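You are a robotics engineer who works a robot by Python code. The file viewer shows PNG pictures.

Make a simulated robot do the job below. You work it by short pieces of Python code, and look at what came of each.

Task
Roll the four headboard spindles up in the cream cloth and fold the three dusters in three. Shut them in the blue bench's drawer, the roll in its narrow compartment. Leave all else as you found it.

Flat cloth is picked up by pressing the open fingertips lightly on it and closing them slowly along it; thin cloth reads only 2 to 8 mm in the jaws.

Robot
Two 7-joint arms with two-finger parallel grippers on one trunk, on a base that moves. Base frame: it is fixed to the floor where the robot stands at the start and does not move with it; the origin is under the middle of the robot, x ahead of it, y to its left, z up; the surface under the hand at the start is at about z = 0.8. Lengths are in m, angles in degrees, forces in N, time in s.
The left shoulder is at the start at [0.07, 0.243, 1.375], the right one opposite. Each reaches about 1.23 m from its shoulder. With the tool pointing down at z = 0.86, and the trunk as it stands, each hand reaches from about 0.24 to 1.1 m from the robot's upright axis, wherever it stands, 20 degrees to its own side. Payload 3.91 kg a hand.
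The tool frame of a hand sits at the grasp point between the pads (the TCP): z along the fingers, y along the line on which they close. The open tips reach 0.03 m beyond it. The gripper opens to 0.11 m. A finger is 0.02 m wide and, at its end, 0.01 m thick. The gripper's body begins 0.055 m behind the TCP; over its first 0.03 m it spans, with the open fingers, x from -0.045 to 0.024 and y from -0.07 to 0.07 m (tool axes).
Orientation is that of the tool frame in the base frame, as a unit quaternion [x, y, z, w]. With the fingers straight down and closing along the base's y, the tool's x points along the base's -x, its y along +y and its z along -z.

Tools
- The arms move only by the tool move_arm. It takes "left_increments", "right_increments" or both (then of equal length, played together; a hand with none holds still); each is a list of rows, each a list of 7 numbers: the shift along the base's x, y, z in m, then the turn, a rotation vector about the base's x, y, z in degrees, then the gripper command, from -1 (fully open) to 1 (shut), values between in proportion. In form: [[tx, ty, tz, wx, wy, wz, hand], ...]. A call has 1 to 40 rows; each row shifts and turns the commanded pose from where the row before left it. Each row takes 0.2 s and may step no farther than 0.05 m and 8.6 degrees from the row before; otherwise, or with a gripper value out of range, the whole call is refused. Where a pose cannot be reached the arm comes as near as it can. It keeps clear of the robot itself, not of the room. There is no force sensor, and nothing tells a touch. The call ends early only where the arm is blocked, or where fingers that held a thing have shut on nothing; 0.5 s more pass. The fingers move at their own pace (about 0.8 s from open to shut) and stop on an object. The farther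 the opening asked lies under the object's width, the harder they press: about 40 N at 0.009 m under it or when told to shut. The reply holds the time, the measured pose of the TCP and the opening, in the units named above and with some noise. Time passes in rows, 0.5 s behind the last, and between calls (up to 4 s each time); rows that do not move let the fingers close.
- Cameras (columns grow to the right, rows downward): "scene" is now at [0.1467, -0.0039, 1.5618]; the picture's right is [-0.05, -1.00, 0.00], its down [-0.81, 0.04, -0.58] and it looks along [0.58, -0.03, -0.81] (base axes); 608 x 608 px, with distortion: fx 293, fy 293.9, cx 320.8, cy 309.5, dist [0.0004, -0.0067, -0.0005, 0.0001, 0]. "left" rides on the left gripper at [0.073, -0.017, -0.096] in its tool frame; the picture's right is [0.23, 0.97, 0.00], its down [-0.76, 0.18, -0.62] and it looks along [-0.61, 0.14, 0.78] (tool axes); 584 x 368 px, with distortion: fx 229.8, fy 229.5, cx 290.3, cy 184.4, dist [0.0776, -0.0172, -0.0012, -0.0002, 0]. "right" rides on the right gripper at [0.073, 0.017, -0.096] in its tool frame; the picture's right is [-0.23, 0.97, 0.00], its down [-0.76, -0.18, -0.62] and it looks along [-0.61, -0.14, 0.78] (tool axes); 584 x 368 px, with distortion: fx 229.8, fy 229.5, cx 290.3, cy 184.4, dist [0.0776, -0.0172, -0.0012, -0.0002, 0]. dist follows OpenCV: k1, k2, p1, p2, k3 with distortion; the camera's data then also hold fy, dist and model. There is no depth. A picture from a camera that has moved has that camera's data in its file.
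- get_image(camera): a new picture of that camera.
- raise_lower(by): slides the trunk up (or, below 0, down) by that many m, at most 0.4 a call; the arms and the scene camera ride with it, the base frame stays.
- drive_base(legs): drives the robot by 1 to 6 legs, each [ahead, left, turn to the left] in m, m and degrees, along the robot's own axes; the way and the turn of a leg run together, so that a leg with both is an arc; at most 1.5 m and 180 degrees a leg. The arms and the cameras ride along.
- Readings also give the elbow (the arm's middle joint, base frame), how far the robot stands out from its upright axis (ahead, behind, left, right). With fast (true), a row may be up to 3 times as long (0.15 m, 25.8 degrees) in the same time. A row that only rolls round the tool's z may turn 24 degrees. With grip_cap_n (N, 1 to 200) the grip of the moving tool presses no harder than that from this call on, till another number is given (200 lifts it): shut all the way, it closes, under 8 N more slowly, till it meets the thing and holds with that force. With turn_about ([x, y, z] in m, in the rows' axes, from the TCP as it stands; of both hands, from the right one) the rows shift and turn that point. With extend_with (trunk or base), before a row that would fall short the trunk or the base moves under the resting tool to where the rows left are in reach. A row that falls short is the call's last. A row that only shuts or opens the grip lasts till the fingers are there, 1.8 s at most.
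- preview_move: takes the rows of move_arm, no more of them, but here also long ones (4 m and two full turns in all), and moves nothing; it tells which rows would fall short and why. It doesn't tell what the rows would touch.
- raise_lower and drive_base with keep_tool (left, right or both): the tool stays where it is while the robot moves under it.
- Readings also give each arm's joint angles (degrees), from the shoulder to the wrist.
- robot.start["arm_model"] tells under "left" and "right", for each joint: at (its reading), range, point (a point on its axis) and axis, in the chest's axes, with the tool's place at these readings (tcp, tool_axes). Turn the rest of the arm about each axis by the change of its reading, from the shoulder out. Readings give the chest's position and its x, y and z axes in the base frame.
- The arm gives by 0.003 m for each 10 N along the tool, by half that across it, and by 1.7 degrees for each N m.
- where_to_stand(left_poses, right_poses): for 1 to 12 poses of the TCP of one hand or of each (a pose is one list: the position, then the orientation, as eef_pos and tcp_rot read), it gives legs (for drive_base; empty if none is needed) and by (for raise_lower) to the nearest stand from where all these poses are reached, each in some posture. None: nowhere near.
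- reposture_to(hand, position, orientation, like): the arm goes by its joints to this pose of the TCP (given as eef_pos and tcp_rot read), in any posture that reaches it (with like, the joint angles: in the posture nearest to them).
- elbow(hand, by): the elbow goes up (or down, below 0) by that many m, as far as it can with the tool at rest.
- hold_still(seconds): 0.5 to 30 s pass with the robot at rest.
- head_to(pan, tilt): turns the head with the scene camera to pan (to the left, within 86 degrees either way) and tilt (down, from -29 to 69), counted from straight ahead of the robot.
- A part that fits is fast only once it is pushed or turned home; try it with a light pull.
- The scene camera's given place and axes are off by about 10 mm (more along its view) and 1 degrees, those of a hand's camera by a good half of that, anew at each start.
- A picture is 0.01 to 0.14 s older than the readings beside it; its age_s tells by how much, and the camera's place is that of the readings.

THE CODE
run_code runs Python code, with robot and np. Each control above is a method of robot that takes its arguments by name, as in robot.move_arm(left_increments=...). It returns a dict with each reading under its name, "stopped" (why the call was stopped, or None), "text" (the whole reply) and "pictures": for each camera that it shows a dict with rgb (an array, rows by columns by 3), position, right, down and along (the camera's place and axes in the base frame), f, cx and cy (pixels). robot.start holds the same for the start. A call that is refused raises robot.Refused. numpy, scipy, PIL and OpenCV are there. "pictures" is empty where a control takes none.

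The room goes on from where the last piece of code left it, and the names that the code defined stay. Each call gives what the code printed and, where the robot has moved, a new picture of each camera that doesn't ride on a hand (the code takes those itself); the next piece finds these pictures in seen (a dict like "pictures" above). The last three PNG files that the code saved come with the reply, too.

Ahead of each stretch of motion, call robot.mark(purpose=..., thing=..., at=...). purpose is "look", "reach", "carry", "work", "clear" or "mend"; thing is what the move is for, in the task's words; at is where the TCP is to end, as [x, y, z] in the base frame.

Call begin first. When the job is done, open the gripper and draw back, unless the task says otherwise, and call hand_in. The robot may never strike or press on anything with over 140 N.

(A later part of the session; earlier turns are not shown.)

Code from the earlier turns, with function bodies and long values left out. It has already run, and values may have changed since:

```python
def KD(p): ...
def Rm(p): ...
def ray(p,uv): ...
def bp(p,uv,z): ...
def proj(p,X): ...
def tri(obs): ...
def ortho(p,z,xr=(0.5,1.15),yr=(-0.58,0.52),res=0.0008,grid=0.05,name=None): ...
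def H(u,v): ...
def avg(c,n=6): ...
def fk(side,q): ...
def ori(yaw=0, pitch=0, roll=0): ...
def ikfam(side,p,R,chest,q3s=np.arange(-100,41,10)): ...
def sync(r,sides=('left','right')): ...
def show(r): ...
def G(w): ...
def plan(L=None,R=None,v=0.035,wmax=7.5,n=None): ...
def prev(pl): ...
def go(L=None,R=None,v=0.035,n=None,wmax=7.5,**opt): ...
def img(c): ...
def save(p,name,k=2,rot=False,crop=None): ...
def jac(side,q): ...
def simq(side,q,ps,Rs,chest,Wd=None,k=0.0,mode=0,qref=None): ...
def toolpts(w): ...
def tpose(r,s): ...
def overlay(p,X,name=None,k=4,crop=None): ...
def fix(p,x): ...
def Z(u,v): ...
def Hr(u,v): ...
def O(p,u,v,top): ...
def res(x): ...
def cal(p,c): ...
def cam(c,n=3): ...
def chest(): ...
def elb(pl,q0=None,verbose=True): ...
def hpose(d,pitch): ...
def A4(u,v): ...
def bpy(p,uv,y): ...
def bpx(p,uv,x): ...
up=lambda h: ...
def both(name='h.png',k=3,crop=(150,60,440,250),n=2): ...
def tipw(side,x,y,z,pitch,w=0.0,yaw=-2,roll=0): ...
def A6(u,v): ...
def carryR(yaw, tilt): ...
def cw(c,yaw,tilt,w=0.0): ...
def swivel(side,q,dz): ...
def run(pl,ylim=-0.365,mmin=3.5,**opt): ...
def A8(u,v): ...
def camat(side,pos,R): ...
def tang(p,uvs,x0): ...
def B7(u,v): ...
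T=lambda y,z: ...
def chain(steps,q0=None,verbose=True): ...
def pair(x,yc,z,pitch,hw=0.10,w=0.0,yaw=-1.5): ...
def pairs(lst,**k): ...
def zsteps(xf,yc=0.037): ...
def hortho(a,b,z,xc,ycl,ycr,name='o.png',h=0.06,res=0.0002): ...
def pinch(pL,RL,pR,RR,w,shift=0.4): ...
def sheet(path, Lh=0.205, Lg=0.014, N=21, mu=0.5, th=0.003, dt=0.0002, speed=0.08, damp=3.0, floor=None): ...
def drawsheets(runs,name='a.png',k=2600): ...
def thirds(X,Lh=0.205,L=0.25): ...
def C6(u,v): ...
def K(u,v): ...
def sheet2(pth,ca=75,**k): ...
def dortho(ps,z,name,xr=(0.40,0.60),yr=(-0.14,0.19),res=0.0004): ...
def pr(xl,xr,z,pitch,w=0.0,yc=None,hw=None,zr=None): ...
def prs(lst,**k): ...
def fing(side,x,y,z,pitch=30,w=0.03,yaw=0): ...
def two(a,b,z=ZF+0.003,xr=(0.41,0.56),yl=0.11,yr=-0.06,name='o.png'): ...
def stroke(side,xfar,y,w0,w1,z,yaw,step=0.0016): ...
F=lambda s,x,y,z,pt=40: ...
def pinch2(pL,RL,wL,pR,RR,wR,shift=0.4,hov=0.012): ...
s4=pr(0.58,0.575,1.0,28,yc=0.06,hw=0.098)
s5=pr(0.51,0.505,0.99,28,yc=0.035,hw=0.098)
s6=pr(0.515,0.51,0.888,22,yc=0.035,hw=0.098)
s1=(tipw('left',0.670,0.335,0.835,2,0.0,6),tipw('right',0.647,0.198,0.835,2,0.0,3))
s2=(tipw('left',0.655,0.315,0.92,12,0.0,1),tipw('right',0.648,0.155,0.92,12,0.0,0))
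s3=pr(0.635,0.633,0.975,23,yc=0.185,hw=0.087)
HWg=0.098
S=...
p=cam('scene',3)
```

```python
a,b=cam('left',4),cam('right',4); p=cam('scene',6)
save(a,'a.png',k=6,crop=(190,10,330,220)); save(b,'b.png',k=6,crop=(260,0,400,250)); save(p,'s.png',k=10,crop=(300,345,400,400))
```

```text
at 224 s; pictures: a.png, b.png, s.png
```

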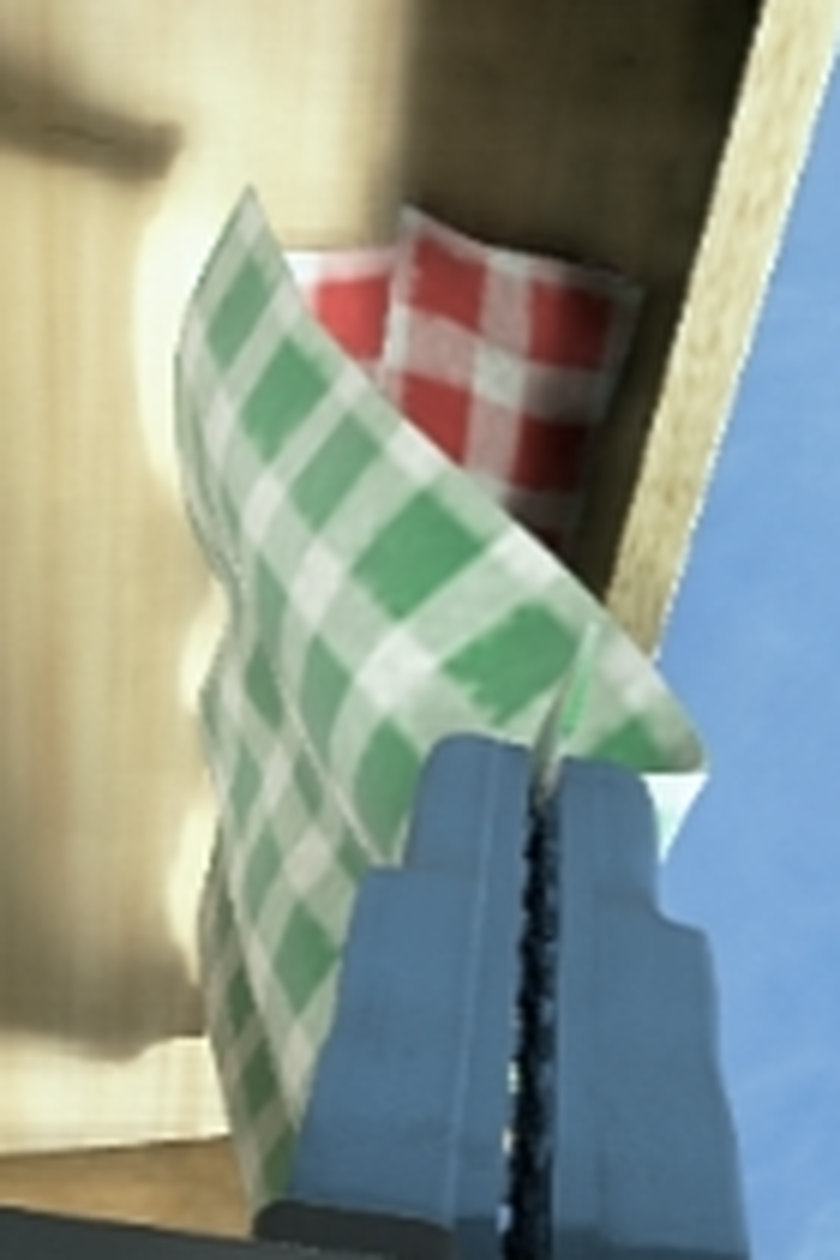

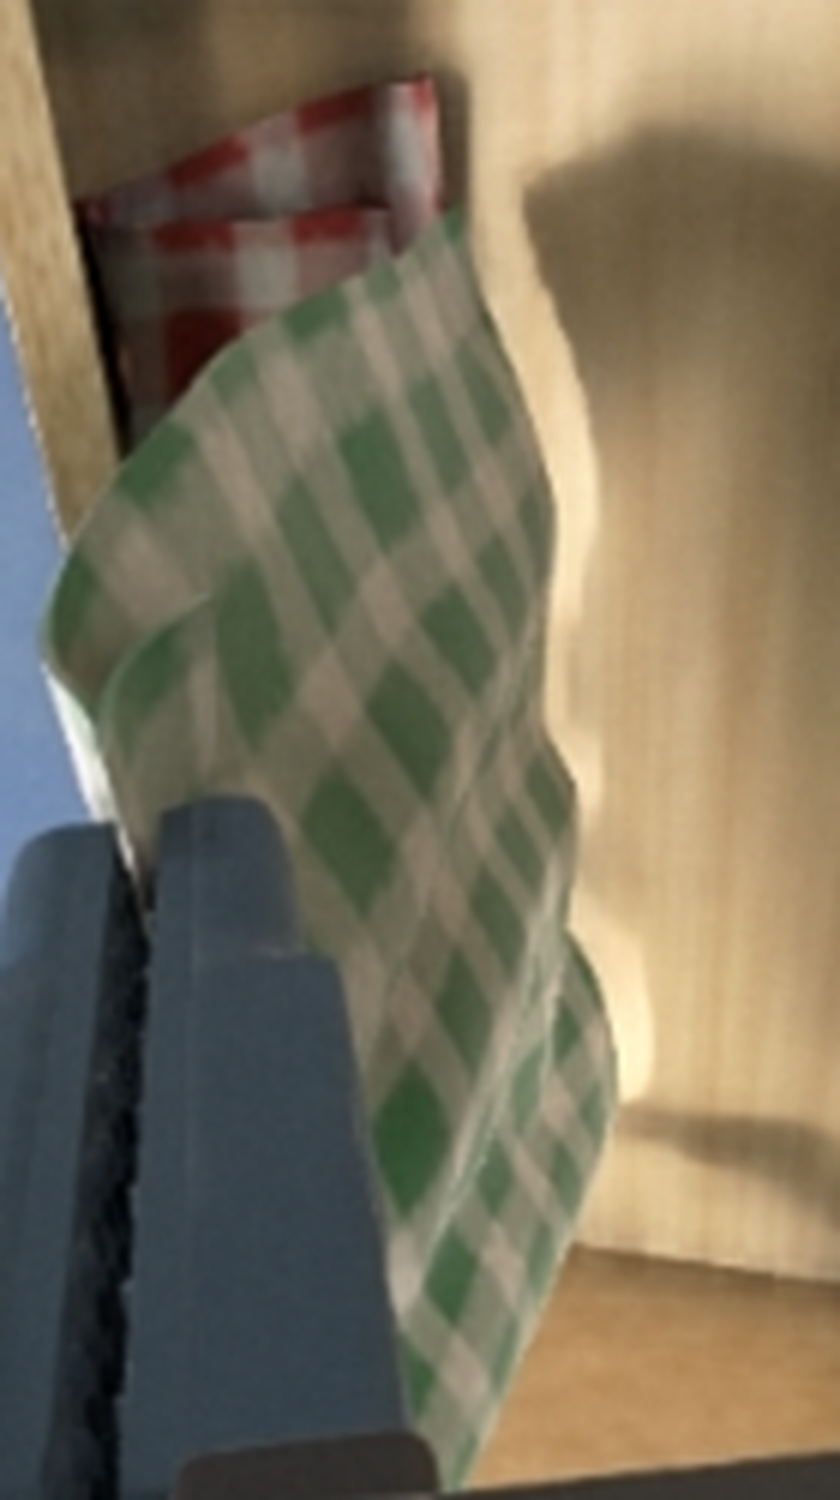

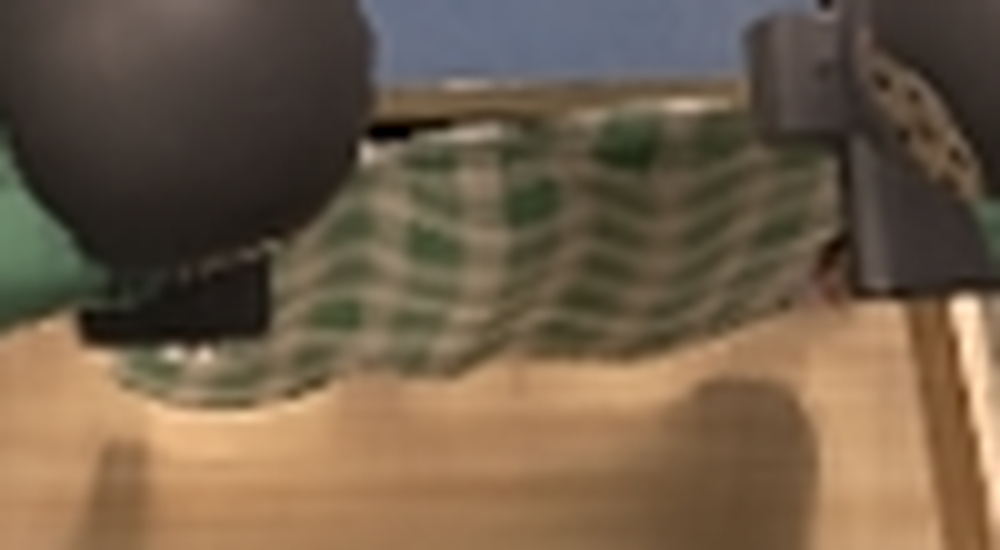

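```python
uvL=(190+250/6-0.5,10+185/6-0.5); uvR=(260+465/6-0.5,0+205/6-0.5)
print(tri([(a,uvL),(p,(300+110/10-0.5,345+365/10-0.5))]))
print(tri([(b,uvR),(p,(300+800/10-0.5,345+300/10-0.5))]))
for z in (0.675,0.685,0.695,0.705): print(z,bp(a,uvL,z).round(3),bp(b,uvR,z).round(3), bp(a,(190+175/6,10+370/6),z).round(3), bp(b,(260+552/6,520/6),z).round(3),bp(b,(260+575/6,820/6),z).round(3),bp(b,(260+618/6,1060/6),z).round(3))
```

```text
(array([0.51085505, 0.15156504, 0.71381667]), [0.003307639471980833, 0.003307639471980808])
(array([ 0.52705704, -0.08729234,  0.70694508]), [0.002093095220471922, 0.0020930952204716562])
0.675 [[0.517 0.147 0.675]] [[ 0.533 -0.084  0.675]] [[0.504 0.11  0.675]] [[ 0.518 -0.024  0.675]] [[0.514 0.047 0.675]] [[0.505 0.122 0.675]]
0.685 [[0.515 0.149 0.685]] [[ 0.531 -0.085  0.685]] [[0.502 0.113 0.685]] [[ 0.516 -0.028  0.685]] [[0.512 0.042 0.685]] [[0.503 0.114 0.685]]
0.695 [[0.512 0.151 0.695]] [[ 0.528 -0.086  0.695]] [[0.501 0.116 0.695]] [[ 0.514 -0.031  0.695]] [[0.51  0.036 0.695]] [[0.501 0.106 0.695]]
0.705 [[0.51  0.152 0.705]] [[ 0.526 -0.088  0.705]] [[0.499 0.119 0.705]] [[ 0.511 -0.034  0.705]] [[0.508 0.031 0.705]] [[0.5   0.098 0.705]]
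at 224 s; pictures: none, as the robot has not moved
```

```python
x0=0.505
def G2(dx,z,pitch,w=0.0,sk=0.0,hw=None): return pr(x0+dx+sk,x0+dx-sk,z,pitch,w,yc=0.035,hw=HWg if hw is None else hw)
S=[G2(0.006,0.868,22),G2(-0.008,0.853,21),G2(-0.038,0.835,19),G2(-0.089,0.782,15)]
S2=[G2(-0.075,0.755,18),G2(-0.045,0.722,22),G2(-0.020,0.705,24)]
S3=[G2(-0.040,0.695,19),G2(-0.056,0.684,14)]
chain([(n,[s[0] for s in T],[s[1] for s in T]) for n,T in(('p1',S),('p2',S2),('p3',S3))])
robot.mark(purpose='work',thing='green duster',at=S[-1][0][0].tolist())
r=go(L=[s[0] for s in S],R=[s[1] for s in S],v=0.016)
a,b=both('h.png',k=2.2,crop=(130,0,480,300),n=3)
p=cam('scene',3); save(p,'s.png',k=5,crop=(270,300,440,460))
two(a,b,xr=(0.39,0.55),yl=0.12,yr=-0.055)
```

```text
p1         | l ey 0.61..0.62 tr 0.53 mg 21(j6) q3 -75 | r ey -0.32..-0.31 tr 0.45 mg 17(j4) q3 -22
p2         | l ey 0.60..0.61 tr 0.52 mg 29(j6) q3 -76 | r ey -0.32..-0.30 tr 0.44 mg 23(j4) q3 -24
p3         | l ey 0.60..0.60 tr 0.51 mg 36(j6) q3 -75 | r ey -0.30..-0.30 tr 0.44 mg 32(j4) q3 -24
left elbow y min/max 0.611 0.617 zmin 0.997 end q [ 18.  29. -75. 118.  11. -90. -14.] margin [ 84.  52.  72.  23. 151.  20. 156.]
right elbow y min/max -0.320 -0.312 zmin 0.959 end q [-20.  25. -22. 125.   6. -83. -58.] margin [ 46.  47. 125.  16. 156.  26. 112.]
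t 227.4 stopped None base [0.0027, 0.1404, 0.2] chest [0.0052, 0.1403, 1.4553]
  left [0.4078 0.1325 0.8114] err mm [-0.4 -0.5  0.4] deg [ 0.  0. -0.] w 0.0019 elbow [0.233, 0.618, 0.995] q [18.4, 29.4, -75.2, 118.6, 10.5, -90.7, -13.0]
  right [ 0.4084 -0.0627  0.8116] err mm [0.2 0.3 0.6] deg [-0.   0.   0.2] w 0.0024 elbow [-0.07, -0.325, 0.983] q [-20.6, 25.9, -22.6, 125.7, 5.9, -83.0, -57.4]
at 228 s; pictures: scene, h.png, s.png, o.png
```

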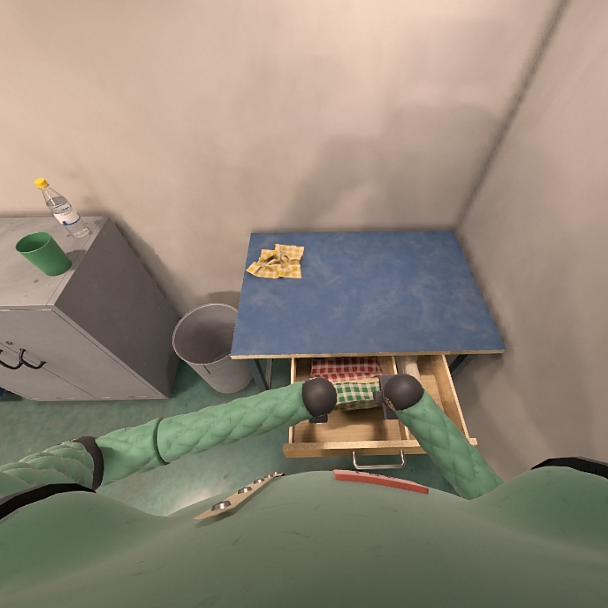

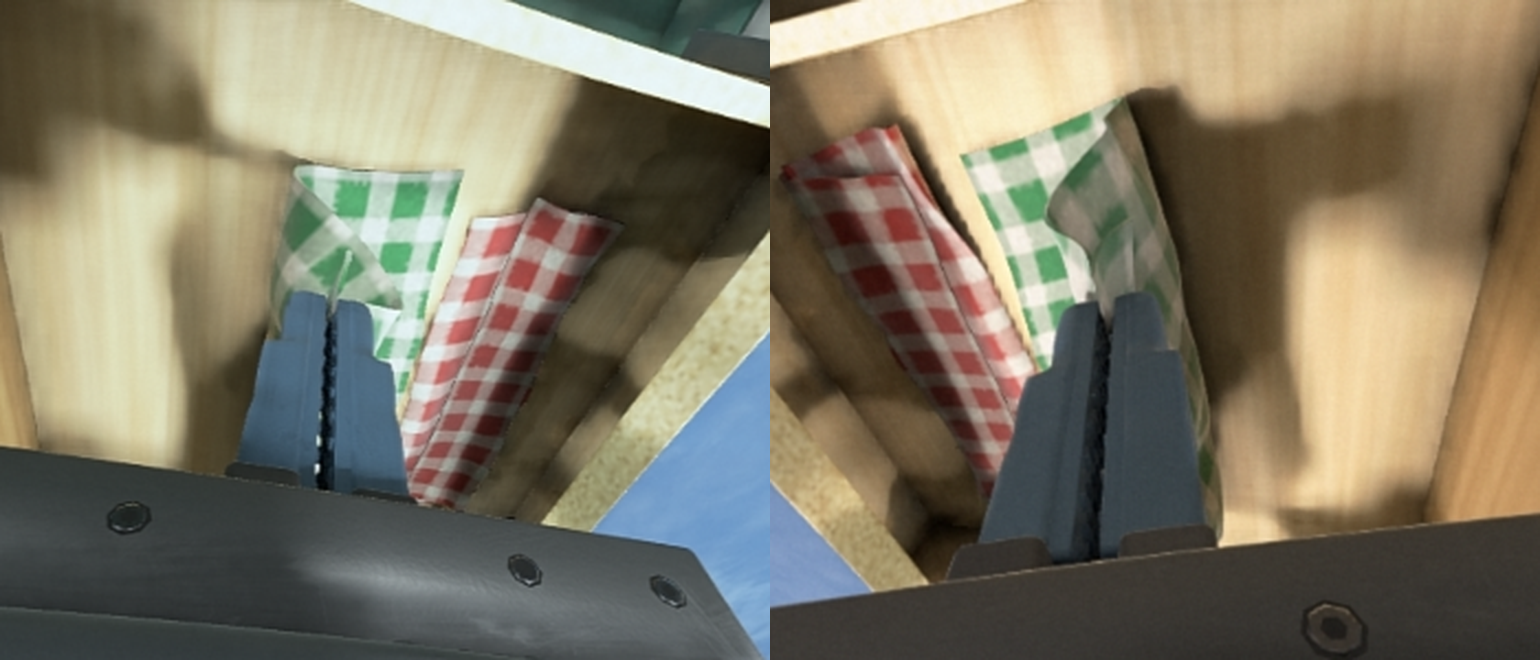

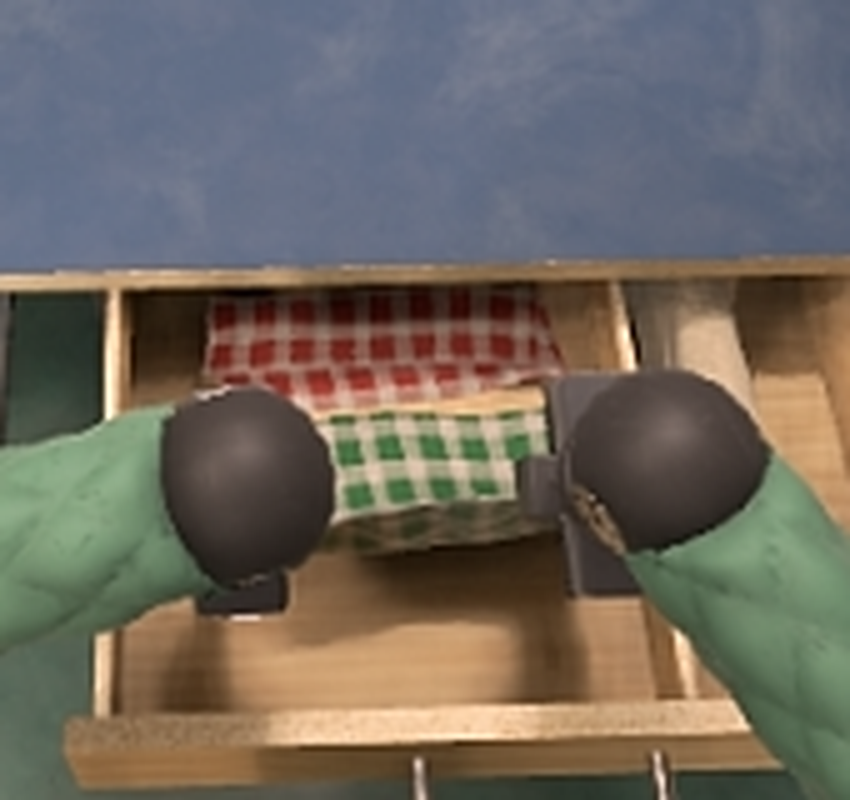

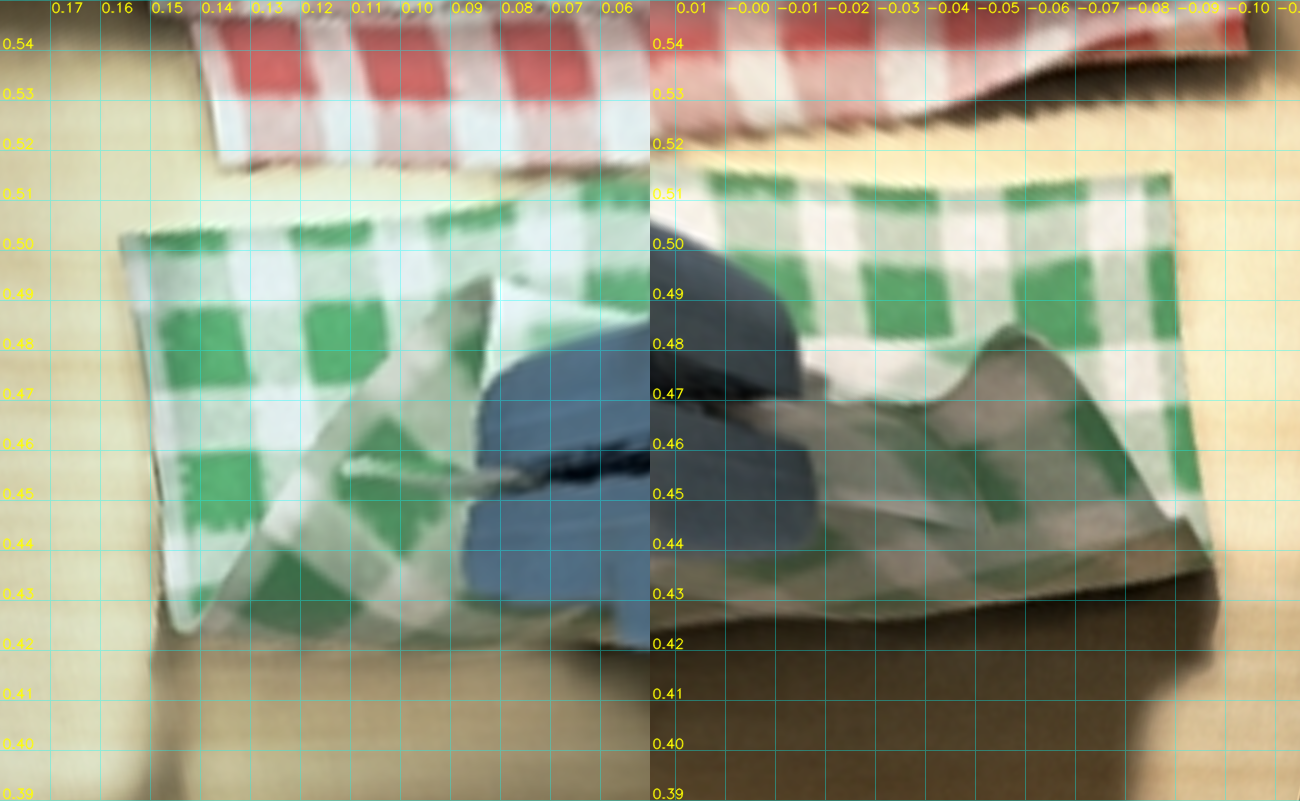

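```python
x0=0.509
S2=[G2(-0.078,0.756,18,sk=-0.002),G2(-0.047,0.723,22,sk=-0.004),G2(-0.020,0.705,24,sk=-0.005)]
robot.mark(purpose='work',thing='green duster',at=S2[-1][0][0].tolist())
r=go(L=[s[0] for s in S2],R=[s[1] for s in S2],v=0.016)
a,b=both('h.png',k=2.2,crop=(130,0,480,300),n=3)
p=cam('scene',3); save(p,'s.png',k=5,crop=(270,300,440,460))
two(a,b,xr=(0.39,0.55),yl=0.12,yr=-0.055)
```

```text
left elbow y min/max 0.600 0.616 zmin 0.991 end q [ 19.  27. -75. 105.   2. -78. -10.] margin [ 84.  50.  71.  28. 155.  27. 159.]
right elbow y min/max -0.322 -0.306 zmin 0.963 end q [-15.  24. -25. 111.   2. -67. -60.] margin [ 46.  47. 122.  21. 159.  35. 112.]
t 229.6 stopped None base [0.0027, 0.1404, 0.2] chest [0.0063, 0.1404, 1.4546]
  left [0.4724 0.1328 0.732 ] err mm [ 0.6 -0.2 -0.4] deg [-0.3  0.3 -0.3] w 0.0019 elbow [0.235, 0.603, 0.988] q [18.4, 27.6, -75.4, 106.6, 1.5, -78.0, -10.5]
  right [ 0.4815 -0.0624  0.7331] err mm [-0.3  0.6  0.7] deg [-0.2  0.2 -0.1] w 0.0024 elbow [-0.032, -0.306, 0.964] q [-15.7, 23.8, -24.5, 112.6, 0.8, -67.5, -59.5]
at 230 s; pictures: scene, h.png, s.png, o.png
```

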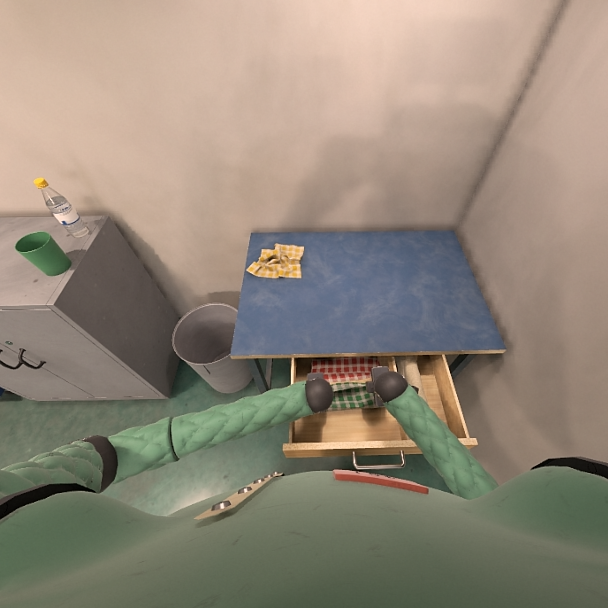

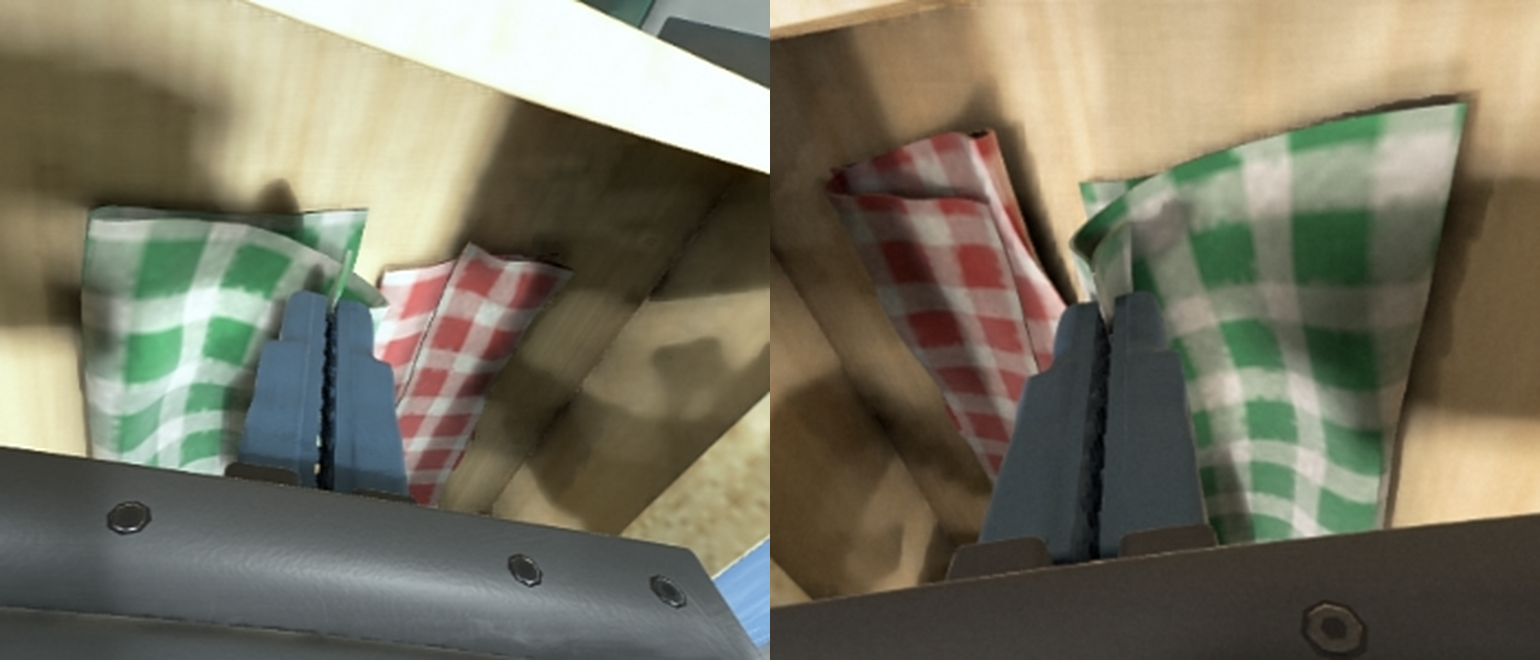

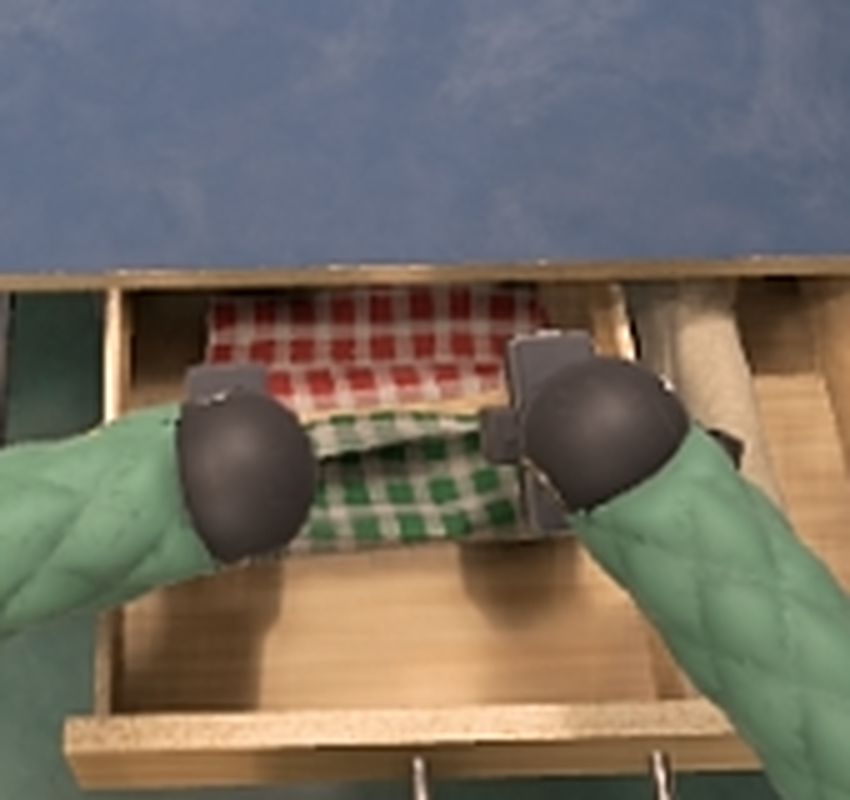

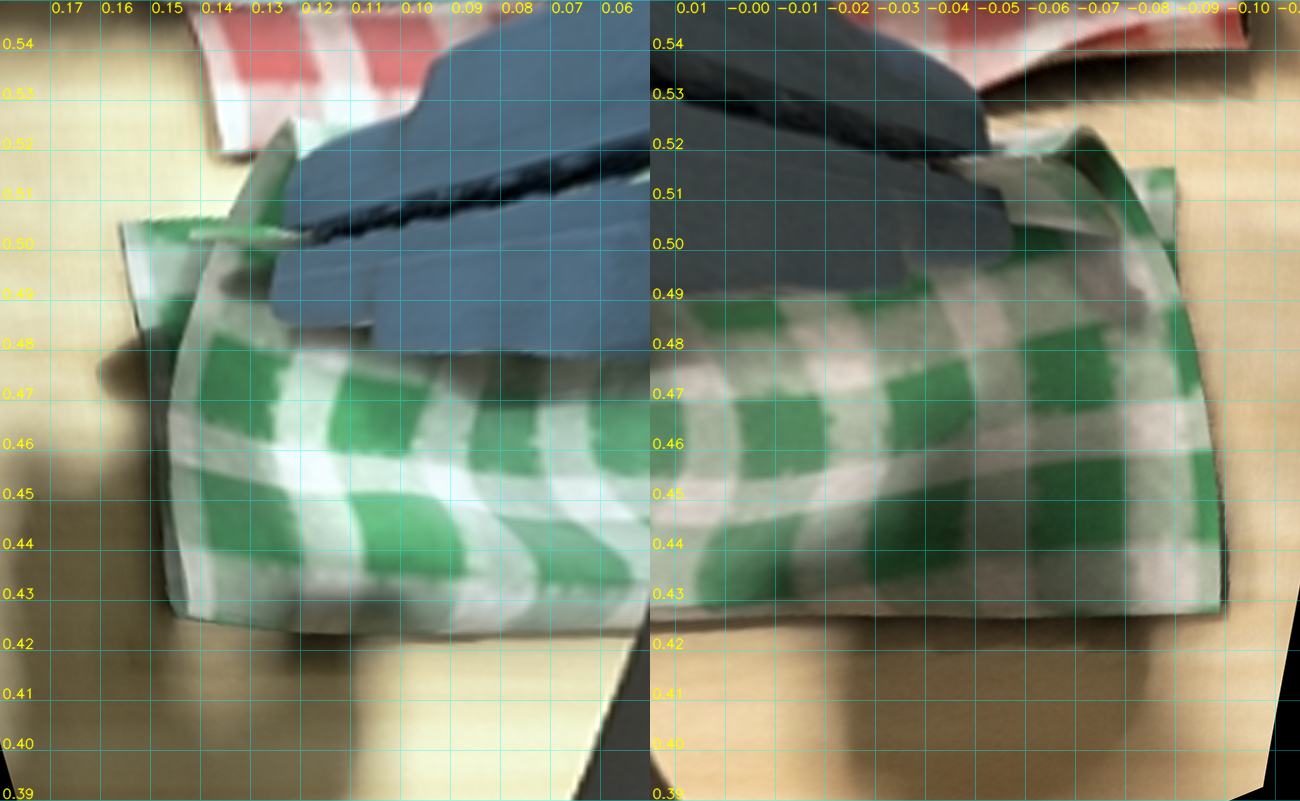

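```python
S3=[pr(0.474,0.480,0.696,19,yc=0.034,hw=HWg),pr(0.460,0.464,0.684,14,yc=0.033,hw=HWg)]
robot.mark(purpose='work',thing='green duster',at=S3[-1][0][0].tolist())
r=go(L=[s[0] for s in S3],R=[s[1] for s in S3],v=0.010)
a,b=both('h.png',k=2.2,crop=(130,0,480,300),n=3)
p=cam('scene',3); save(p,'s.png',k=5,crop=(270,300,440,460))
two(a,b,z=0.677,xr=(0.39,0.55),yl=0.12,yr=-0.055)
```

```text
left elbow y min/max 0.593 0.598 zmin 0.988 end q [ 19.  27. -75. 104.  12. -79. -15.] margin [ 85.  50.  72.  39. 152.  36. 157.]
right elbow y min/max -0.304 -0.302 zmin 0.960 end q [-15.  23. -24. 110.   7. -75. -61.] margin [ 51.  46. 122.  33. 157.  40. 111.]
t 230.8 stopped None base [0.0027, 0.1404, 0.2] chest [0.0062, 0.1402, 1.4545]
  left [0.4526 0.1309 0.7133] err mm [-0.1 -0.1  0.2] deg [-0.4  0.2  0.1] w 0.0019 elbow [0.237, 0.597, 0.986] q [18.5, 26.9, -74.7, 104.7, 11.4, -79.6, -14.7]
  right [ 0.456  -0.0647  0.7139] err mm [-0.7  0.3  0.8] deg [ 0.  -0.1  0.4] w 0.0024 elbow [-0.028, -0.306, 0.963] q [-15.2, 23.9, -24.5, 111.3, 6.9, -74.6, -60.1]
at 231 s; pictures: scene, h.png, s.png, o.png
```

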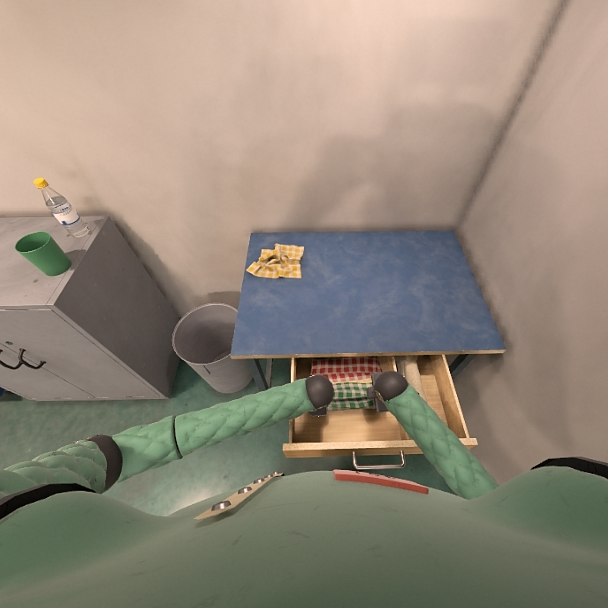

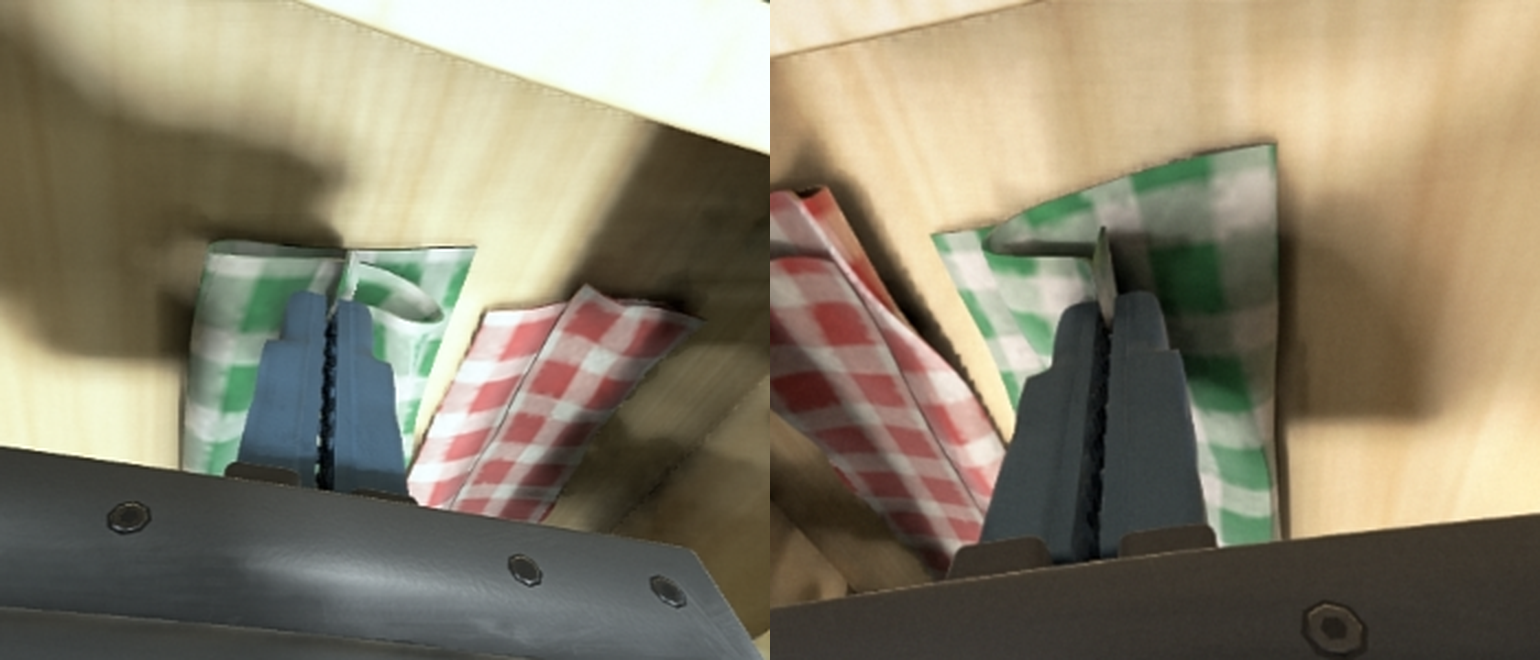

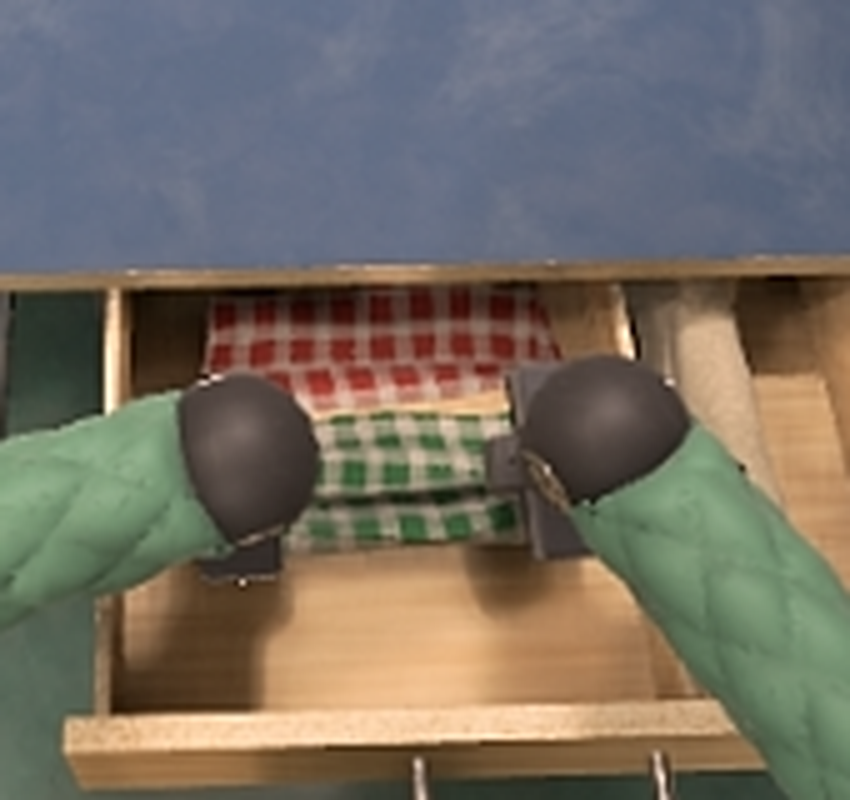

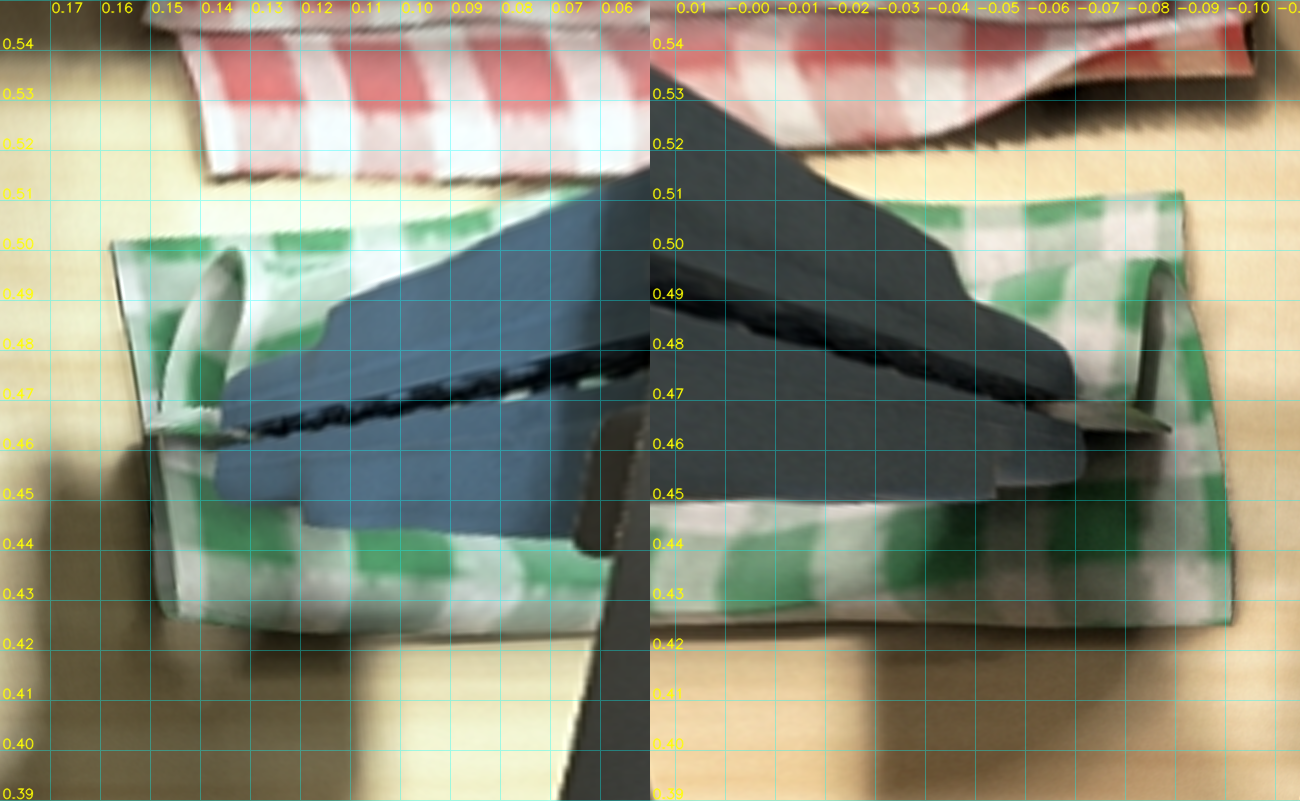

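```python
S4=[pr(0.440,0.444,0.682,14,w=0.044,yc=0.033,hw=HWg),pr(0.432,0.436,0.72,16,w=0.044,yc=0.033,hw=HWg),pr(0.44,0.444,0.775,20,w=0.040,yc=0.035,hw=HWg)]
robot.mark(purpose='clear',thing='green duster',at=S4[-1][0][0].tolist())
r=go(L=[s[0] for s in S4],R=[s[1] for s in S4],n=[5,3,2])
a,b=both('h.png',k=2.2,crop=(130,0,480,300),n=3)
p=cam('scene',3); save(p,'s.png',k=5,crop=(270,300,440,460))
two(a,b,z=0.676,xr=(0.39,0.55),yl=0.12,yr=-0.055)
```

```text
left elbow y min/max 0.594 0.616 zmin 0.985 end q [ 19.  29. -75. 116.   6. -87. -12.] margin [ 83.  50.  72.  28. 152.  28. 157.]
right elbow y min/max -0.323 -0.304 zmin 0.961 end q [-19.  26. -23. 123.   4. -78. -58.] margin [ 47.  47. 122.  21. 157.  37. 112.]
t 233.4 stopped None base [0.0027, 0.1404, 0.2] chest [0.0052, 0.1407, 1.4545]
  left [0.4303 0.1327 0.8037] err mm [ 0.6 -0.3  0.5] deg [-0.3  0.1  0.1] w 0.041 elbow [0.235, 0.618, 0.995] q [18.7, 29.4, -75.5, 117.0, 5.7, -87.8, -11.6]
  right [ 0.4336 -0.0625  0.8038] err mm [-0.1  0.5  0.6] deg [-0.  -0.1  0.1] w 0.0413 elbow [-0.063, -0.322, 0.979] q [-19.6, 25.6, -22.9, 123.8, 3.3, -77.6, -58.2]
at 233 s; pictures: scene, h.png, s.png, o.png
```

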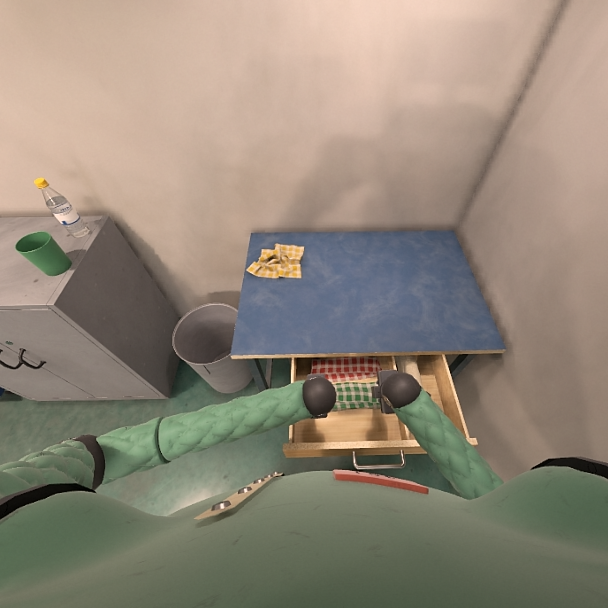

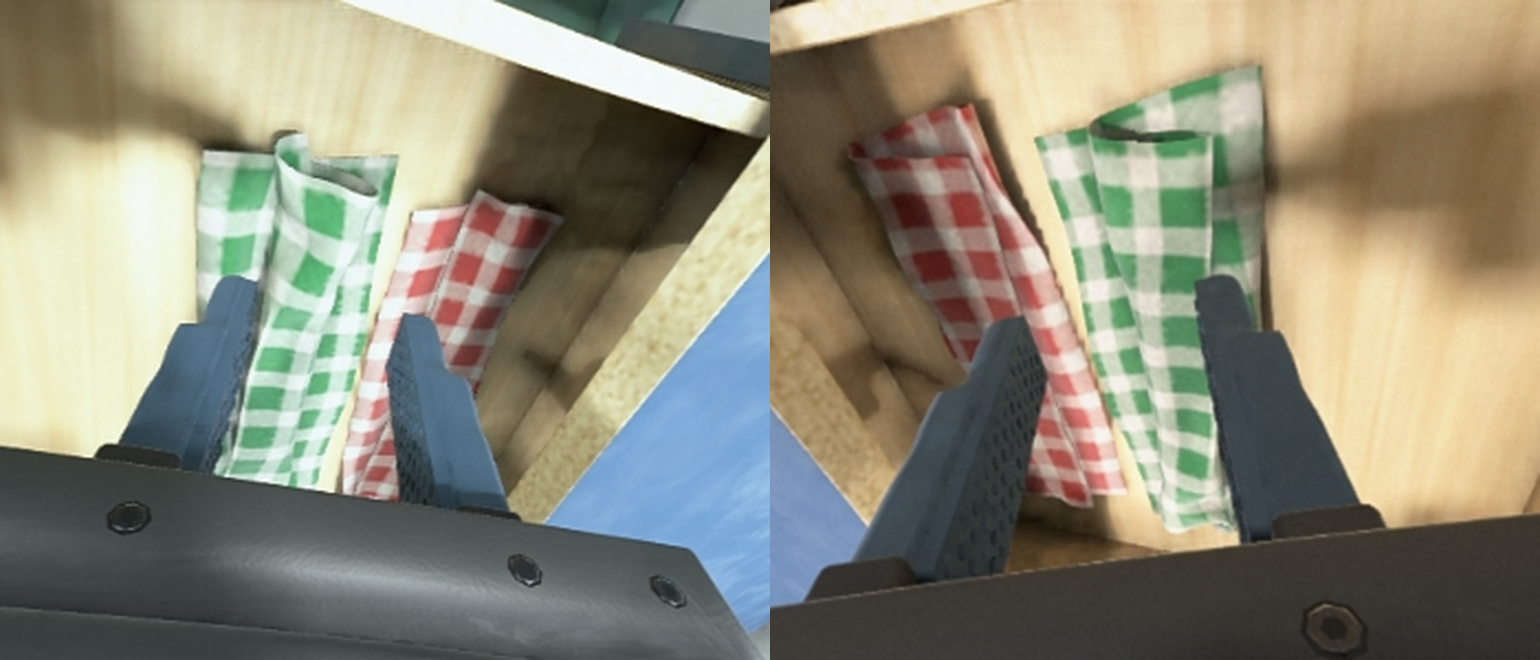

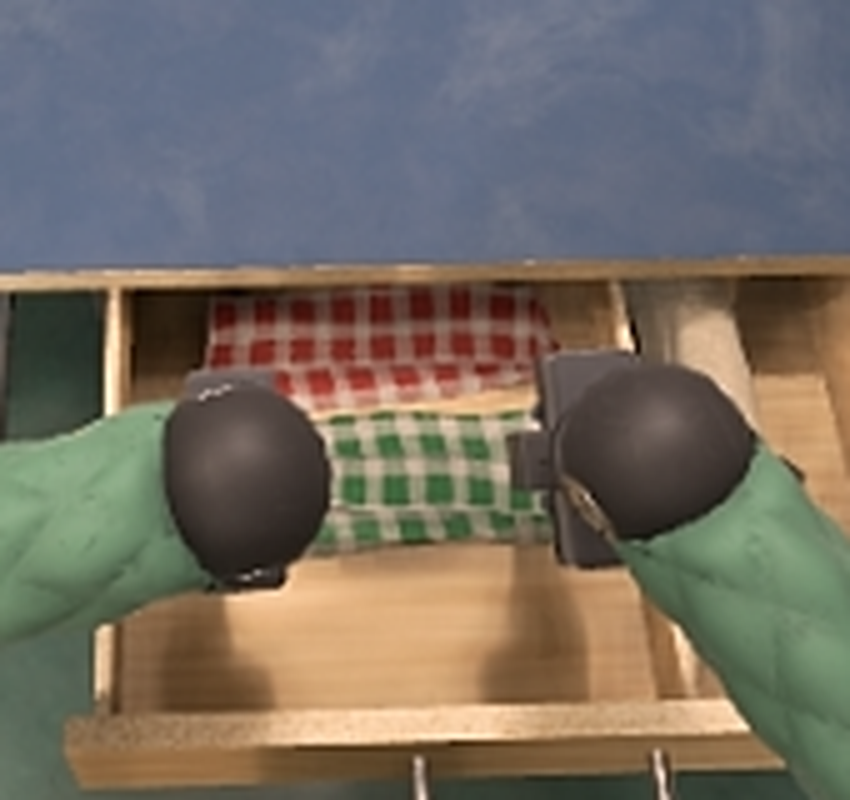

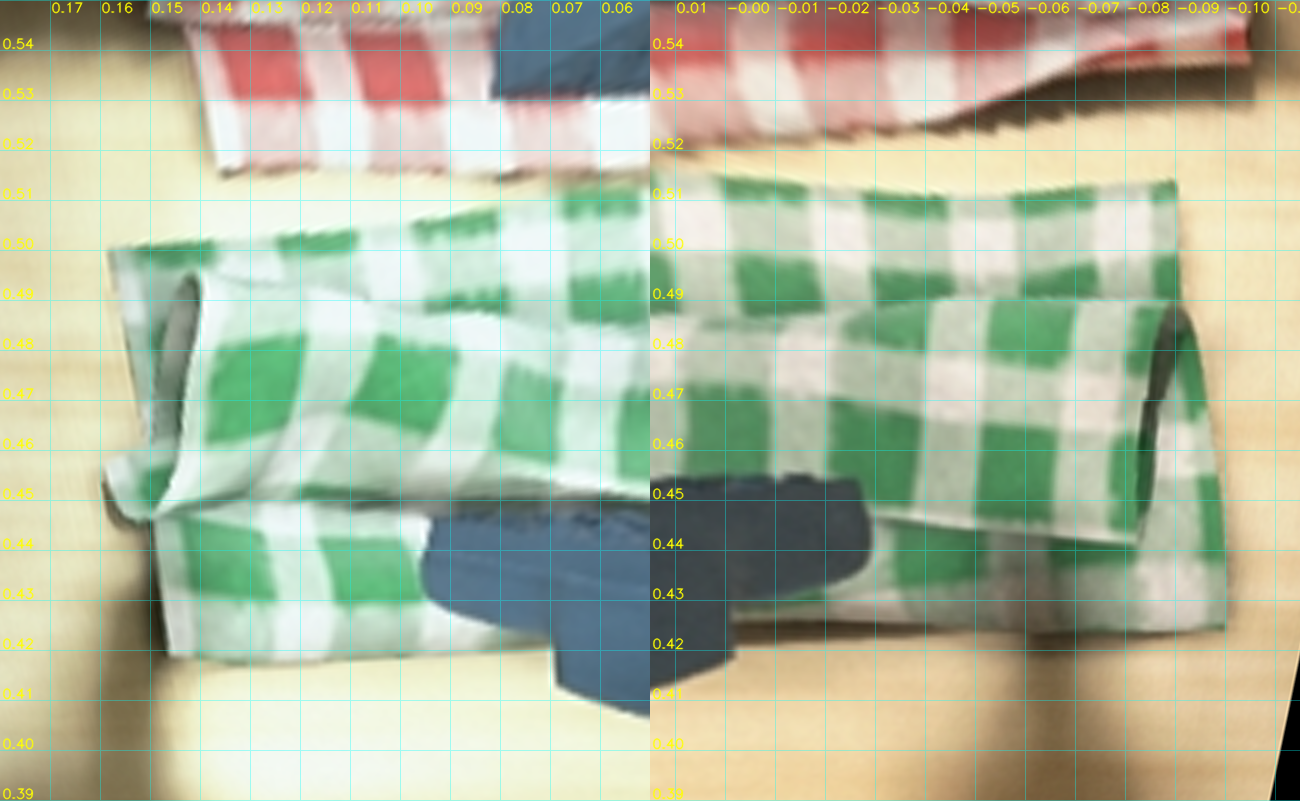

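```python
a,b=cam('left',8),cam('right',8); p=cam('scene',10)
save(a,'a.png',k=8,crop=(205,45,345,225)); save(b,'b.png',k=7,crop=(230,15,380,250)); save(p,'s.png',k=12,crop=(305,355,400,420))
```

```text
at 233 s; pictures: a.png, b.png, s.png
```

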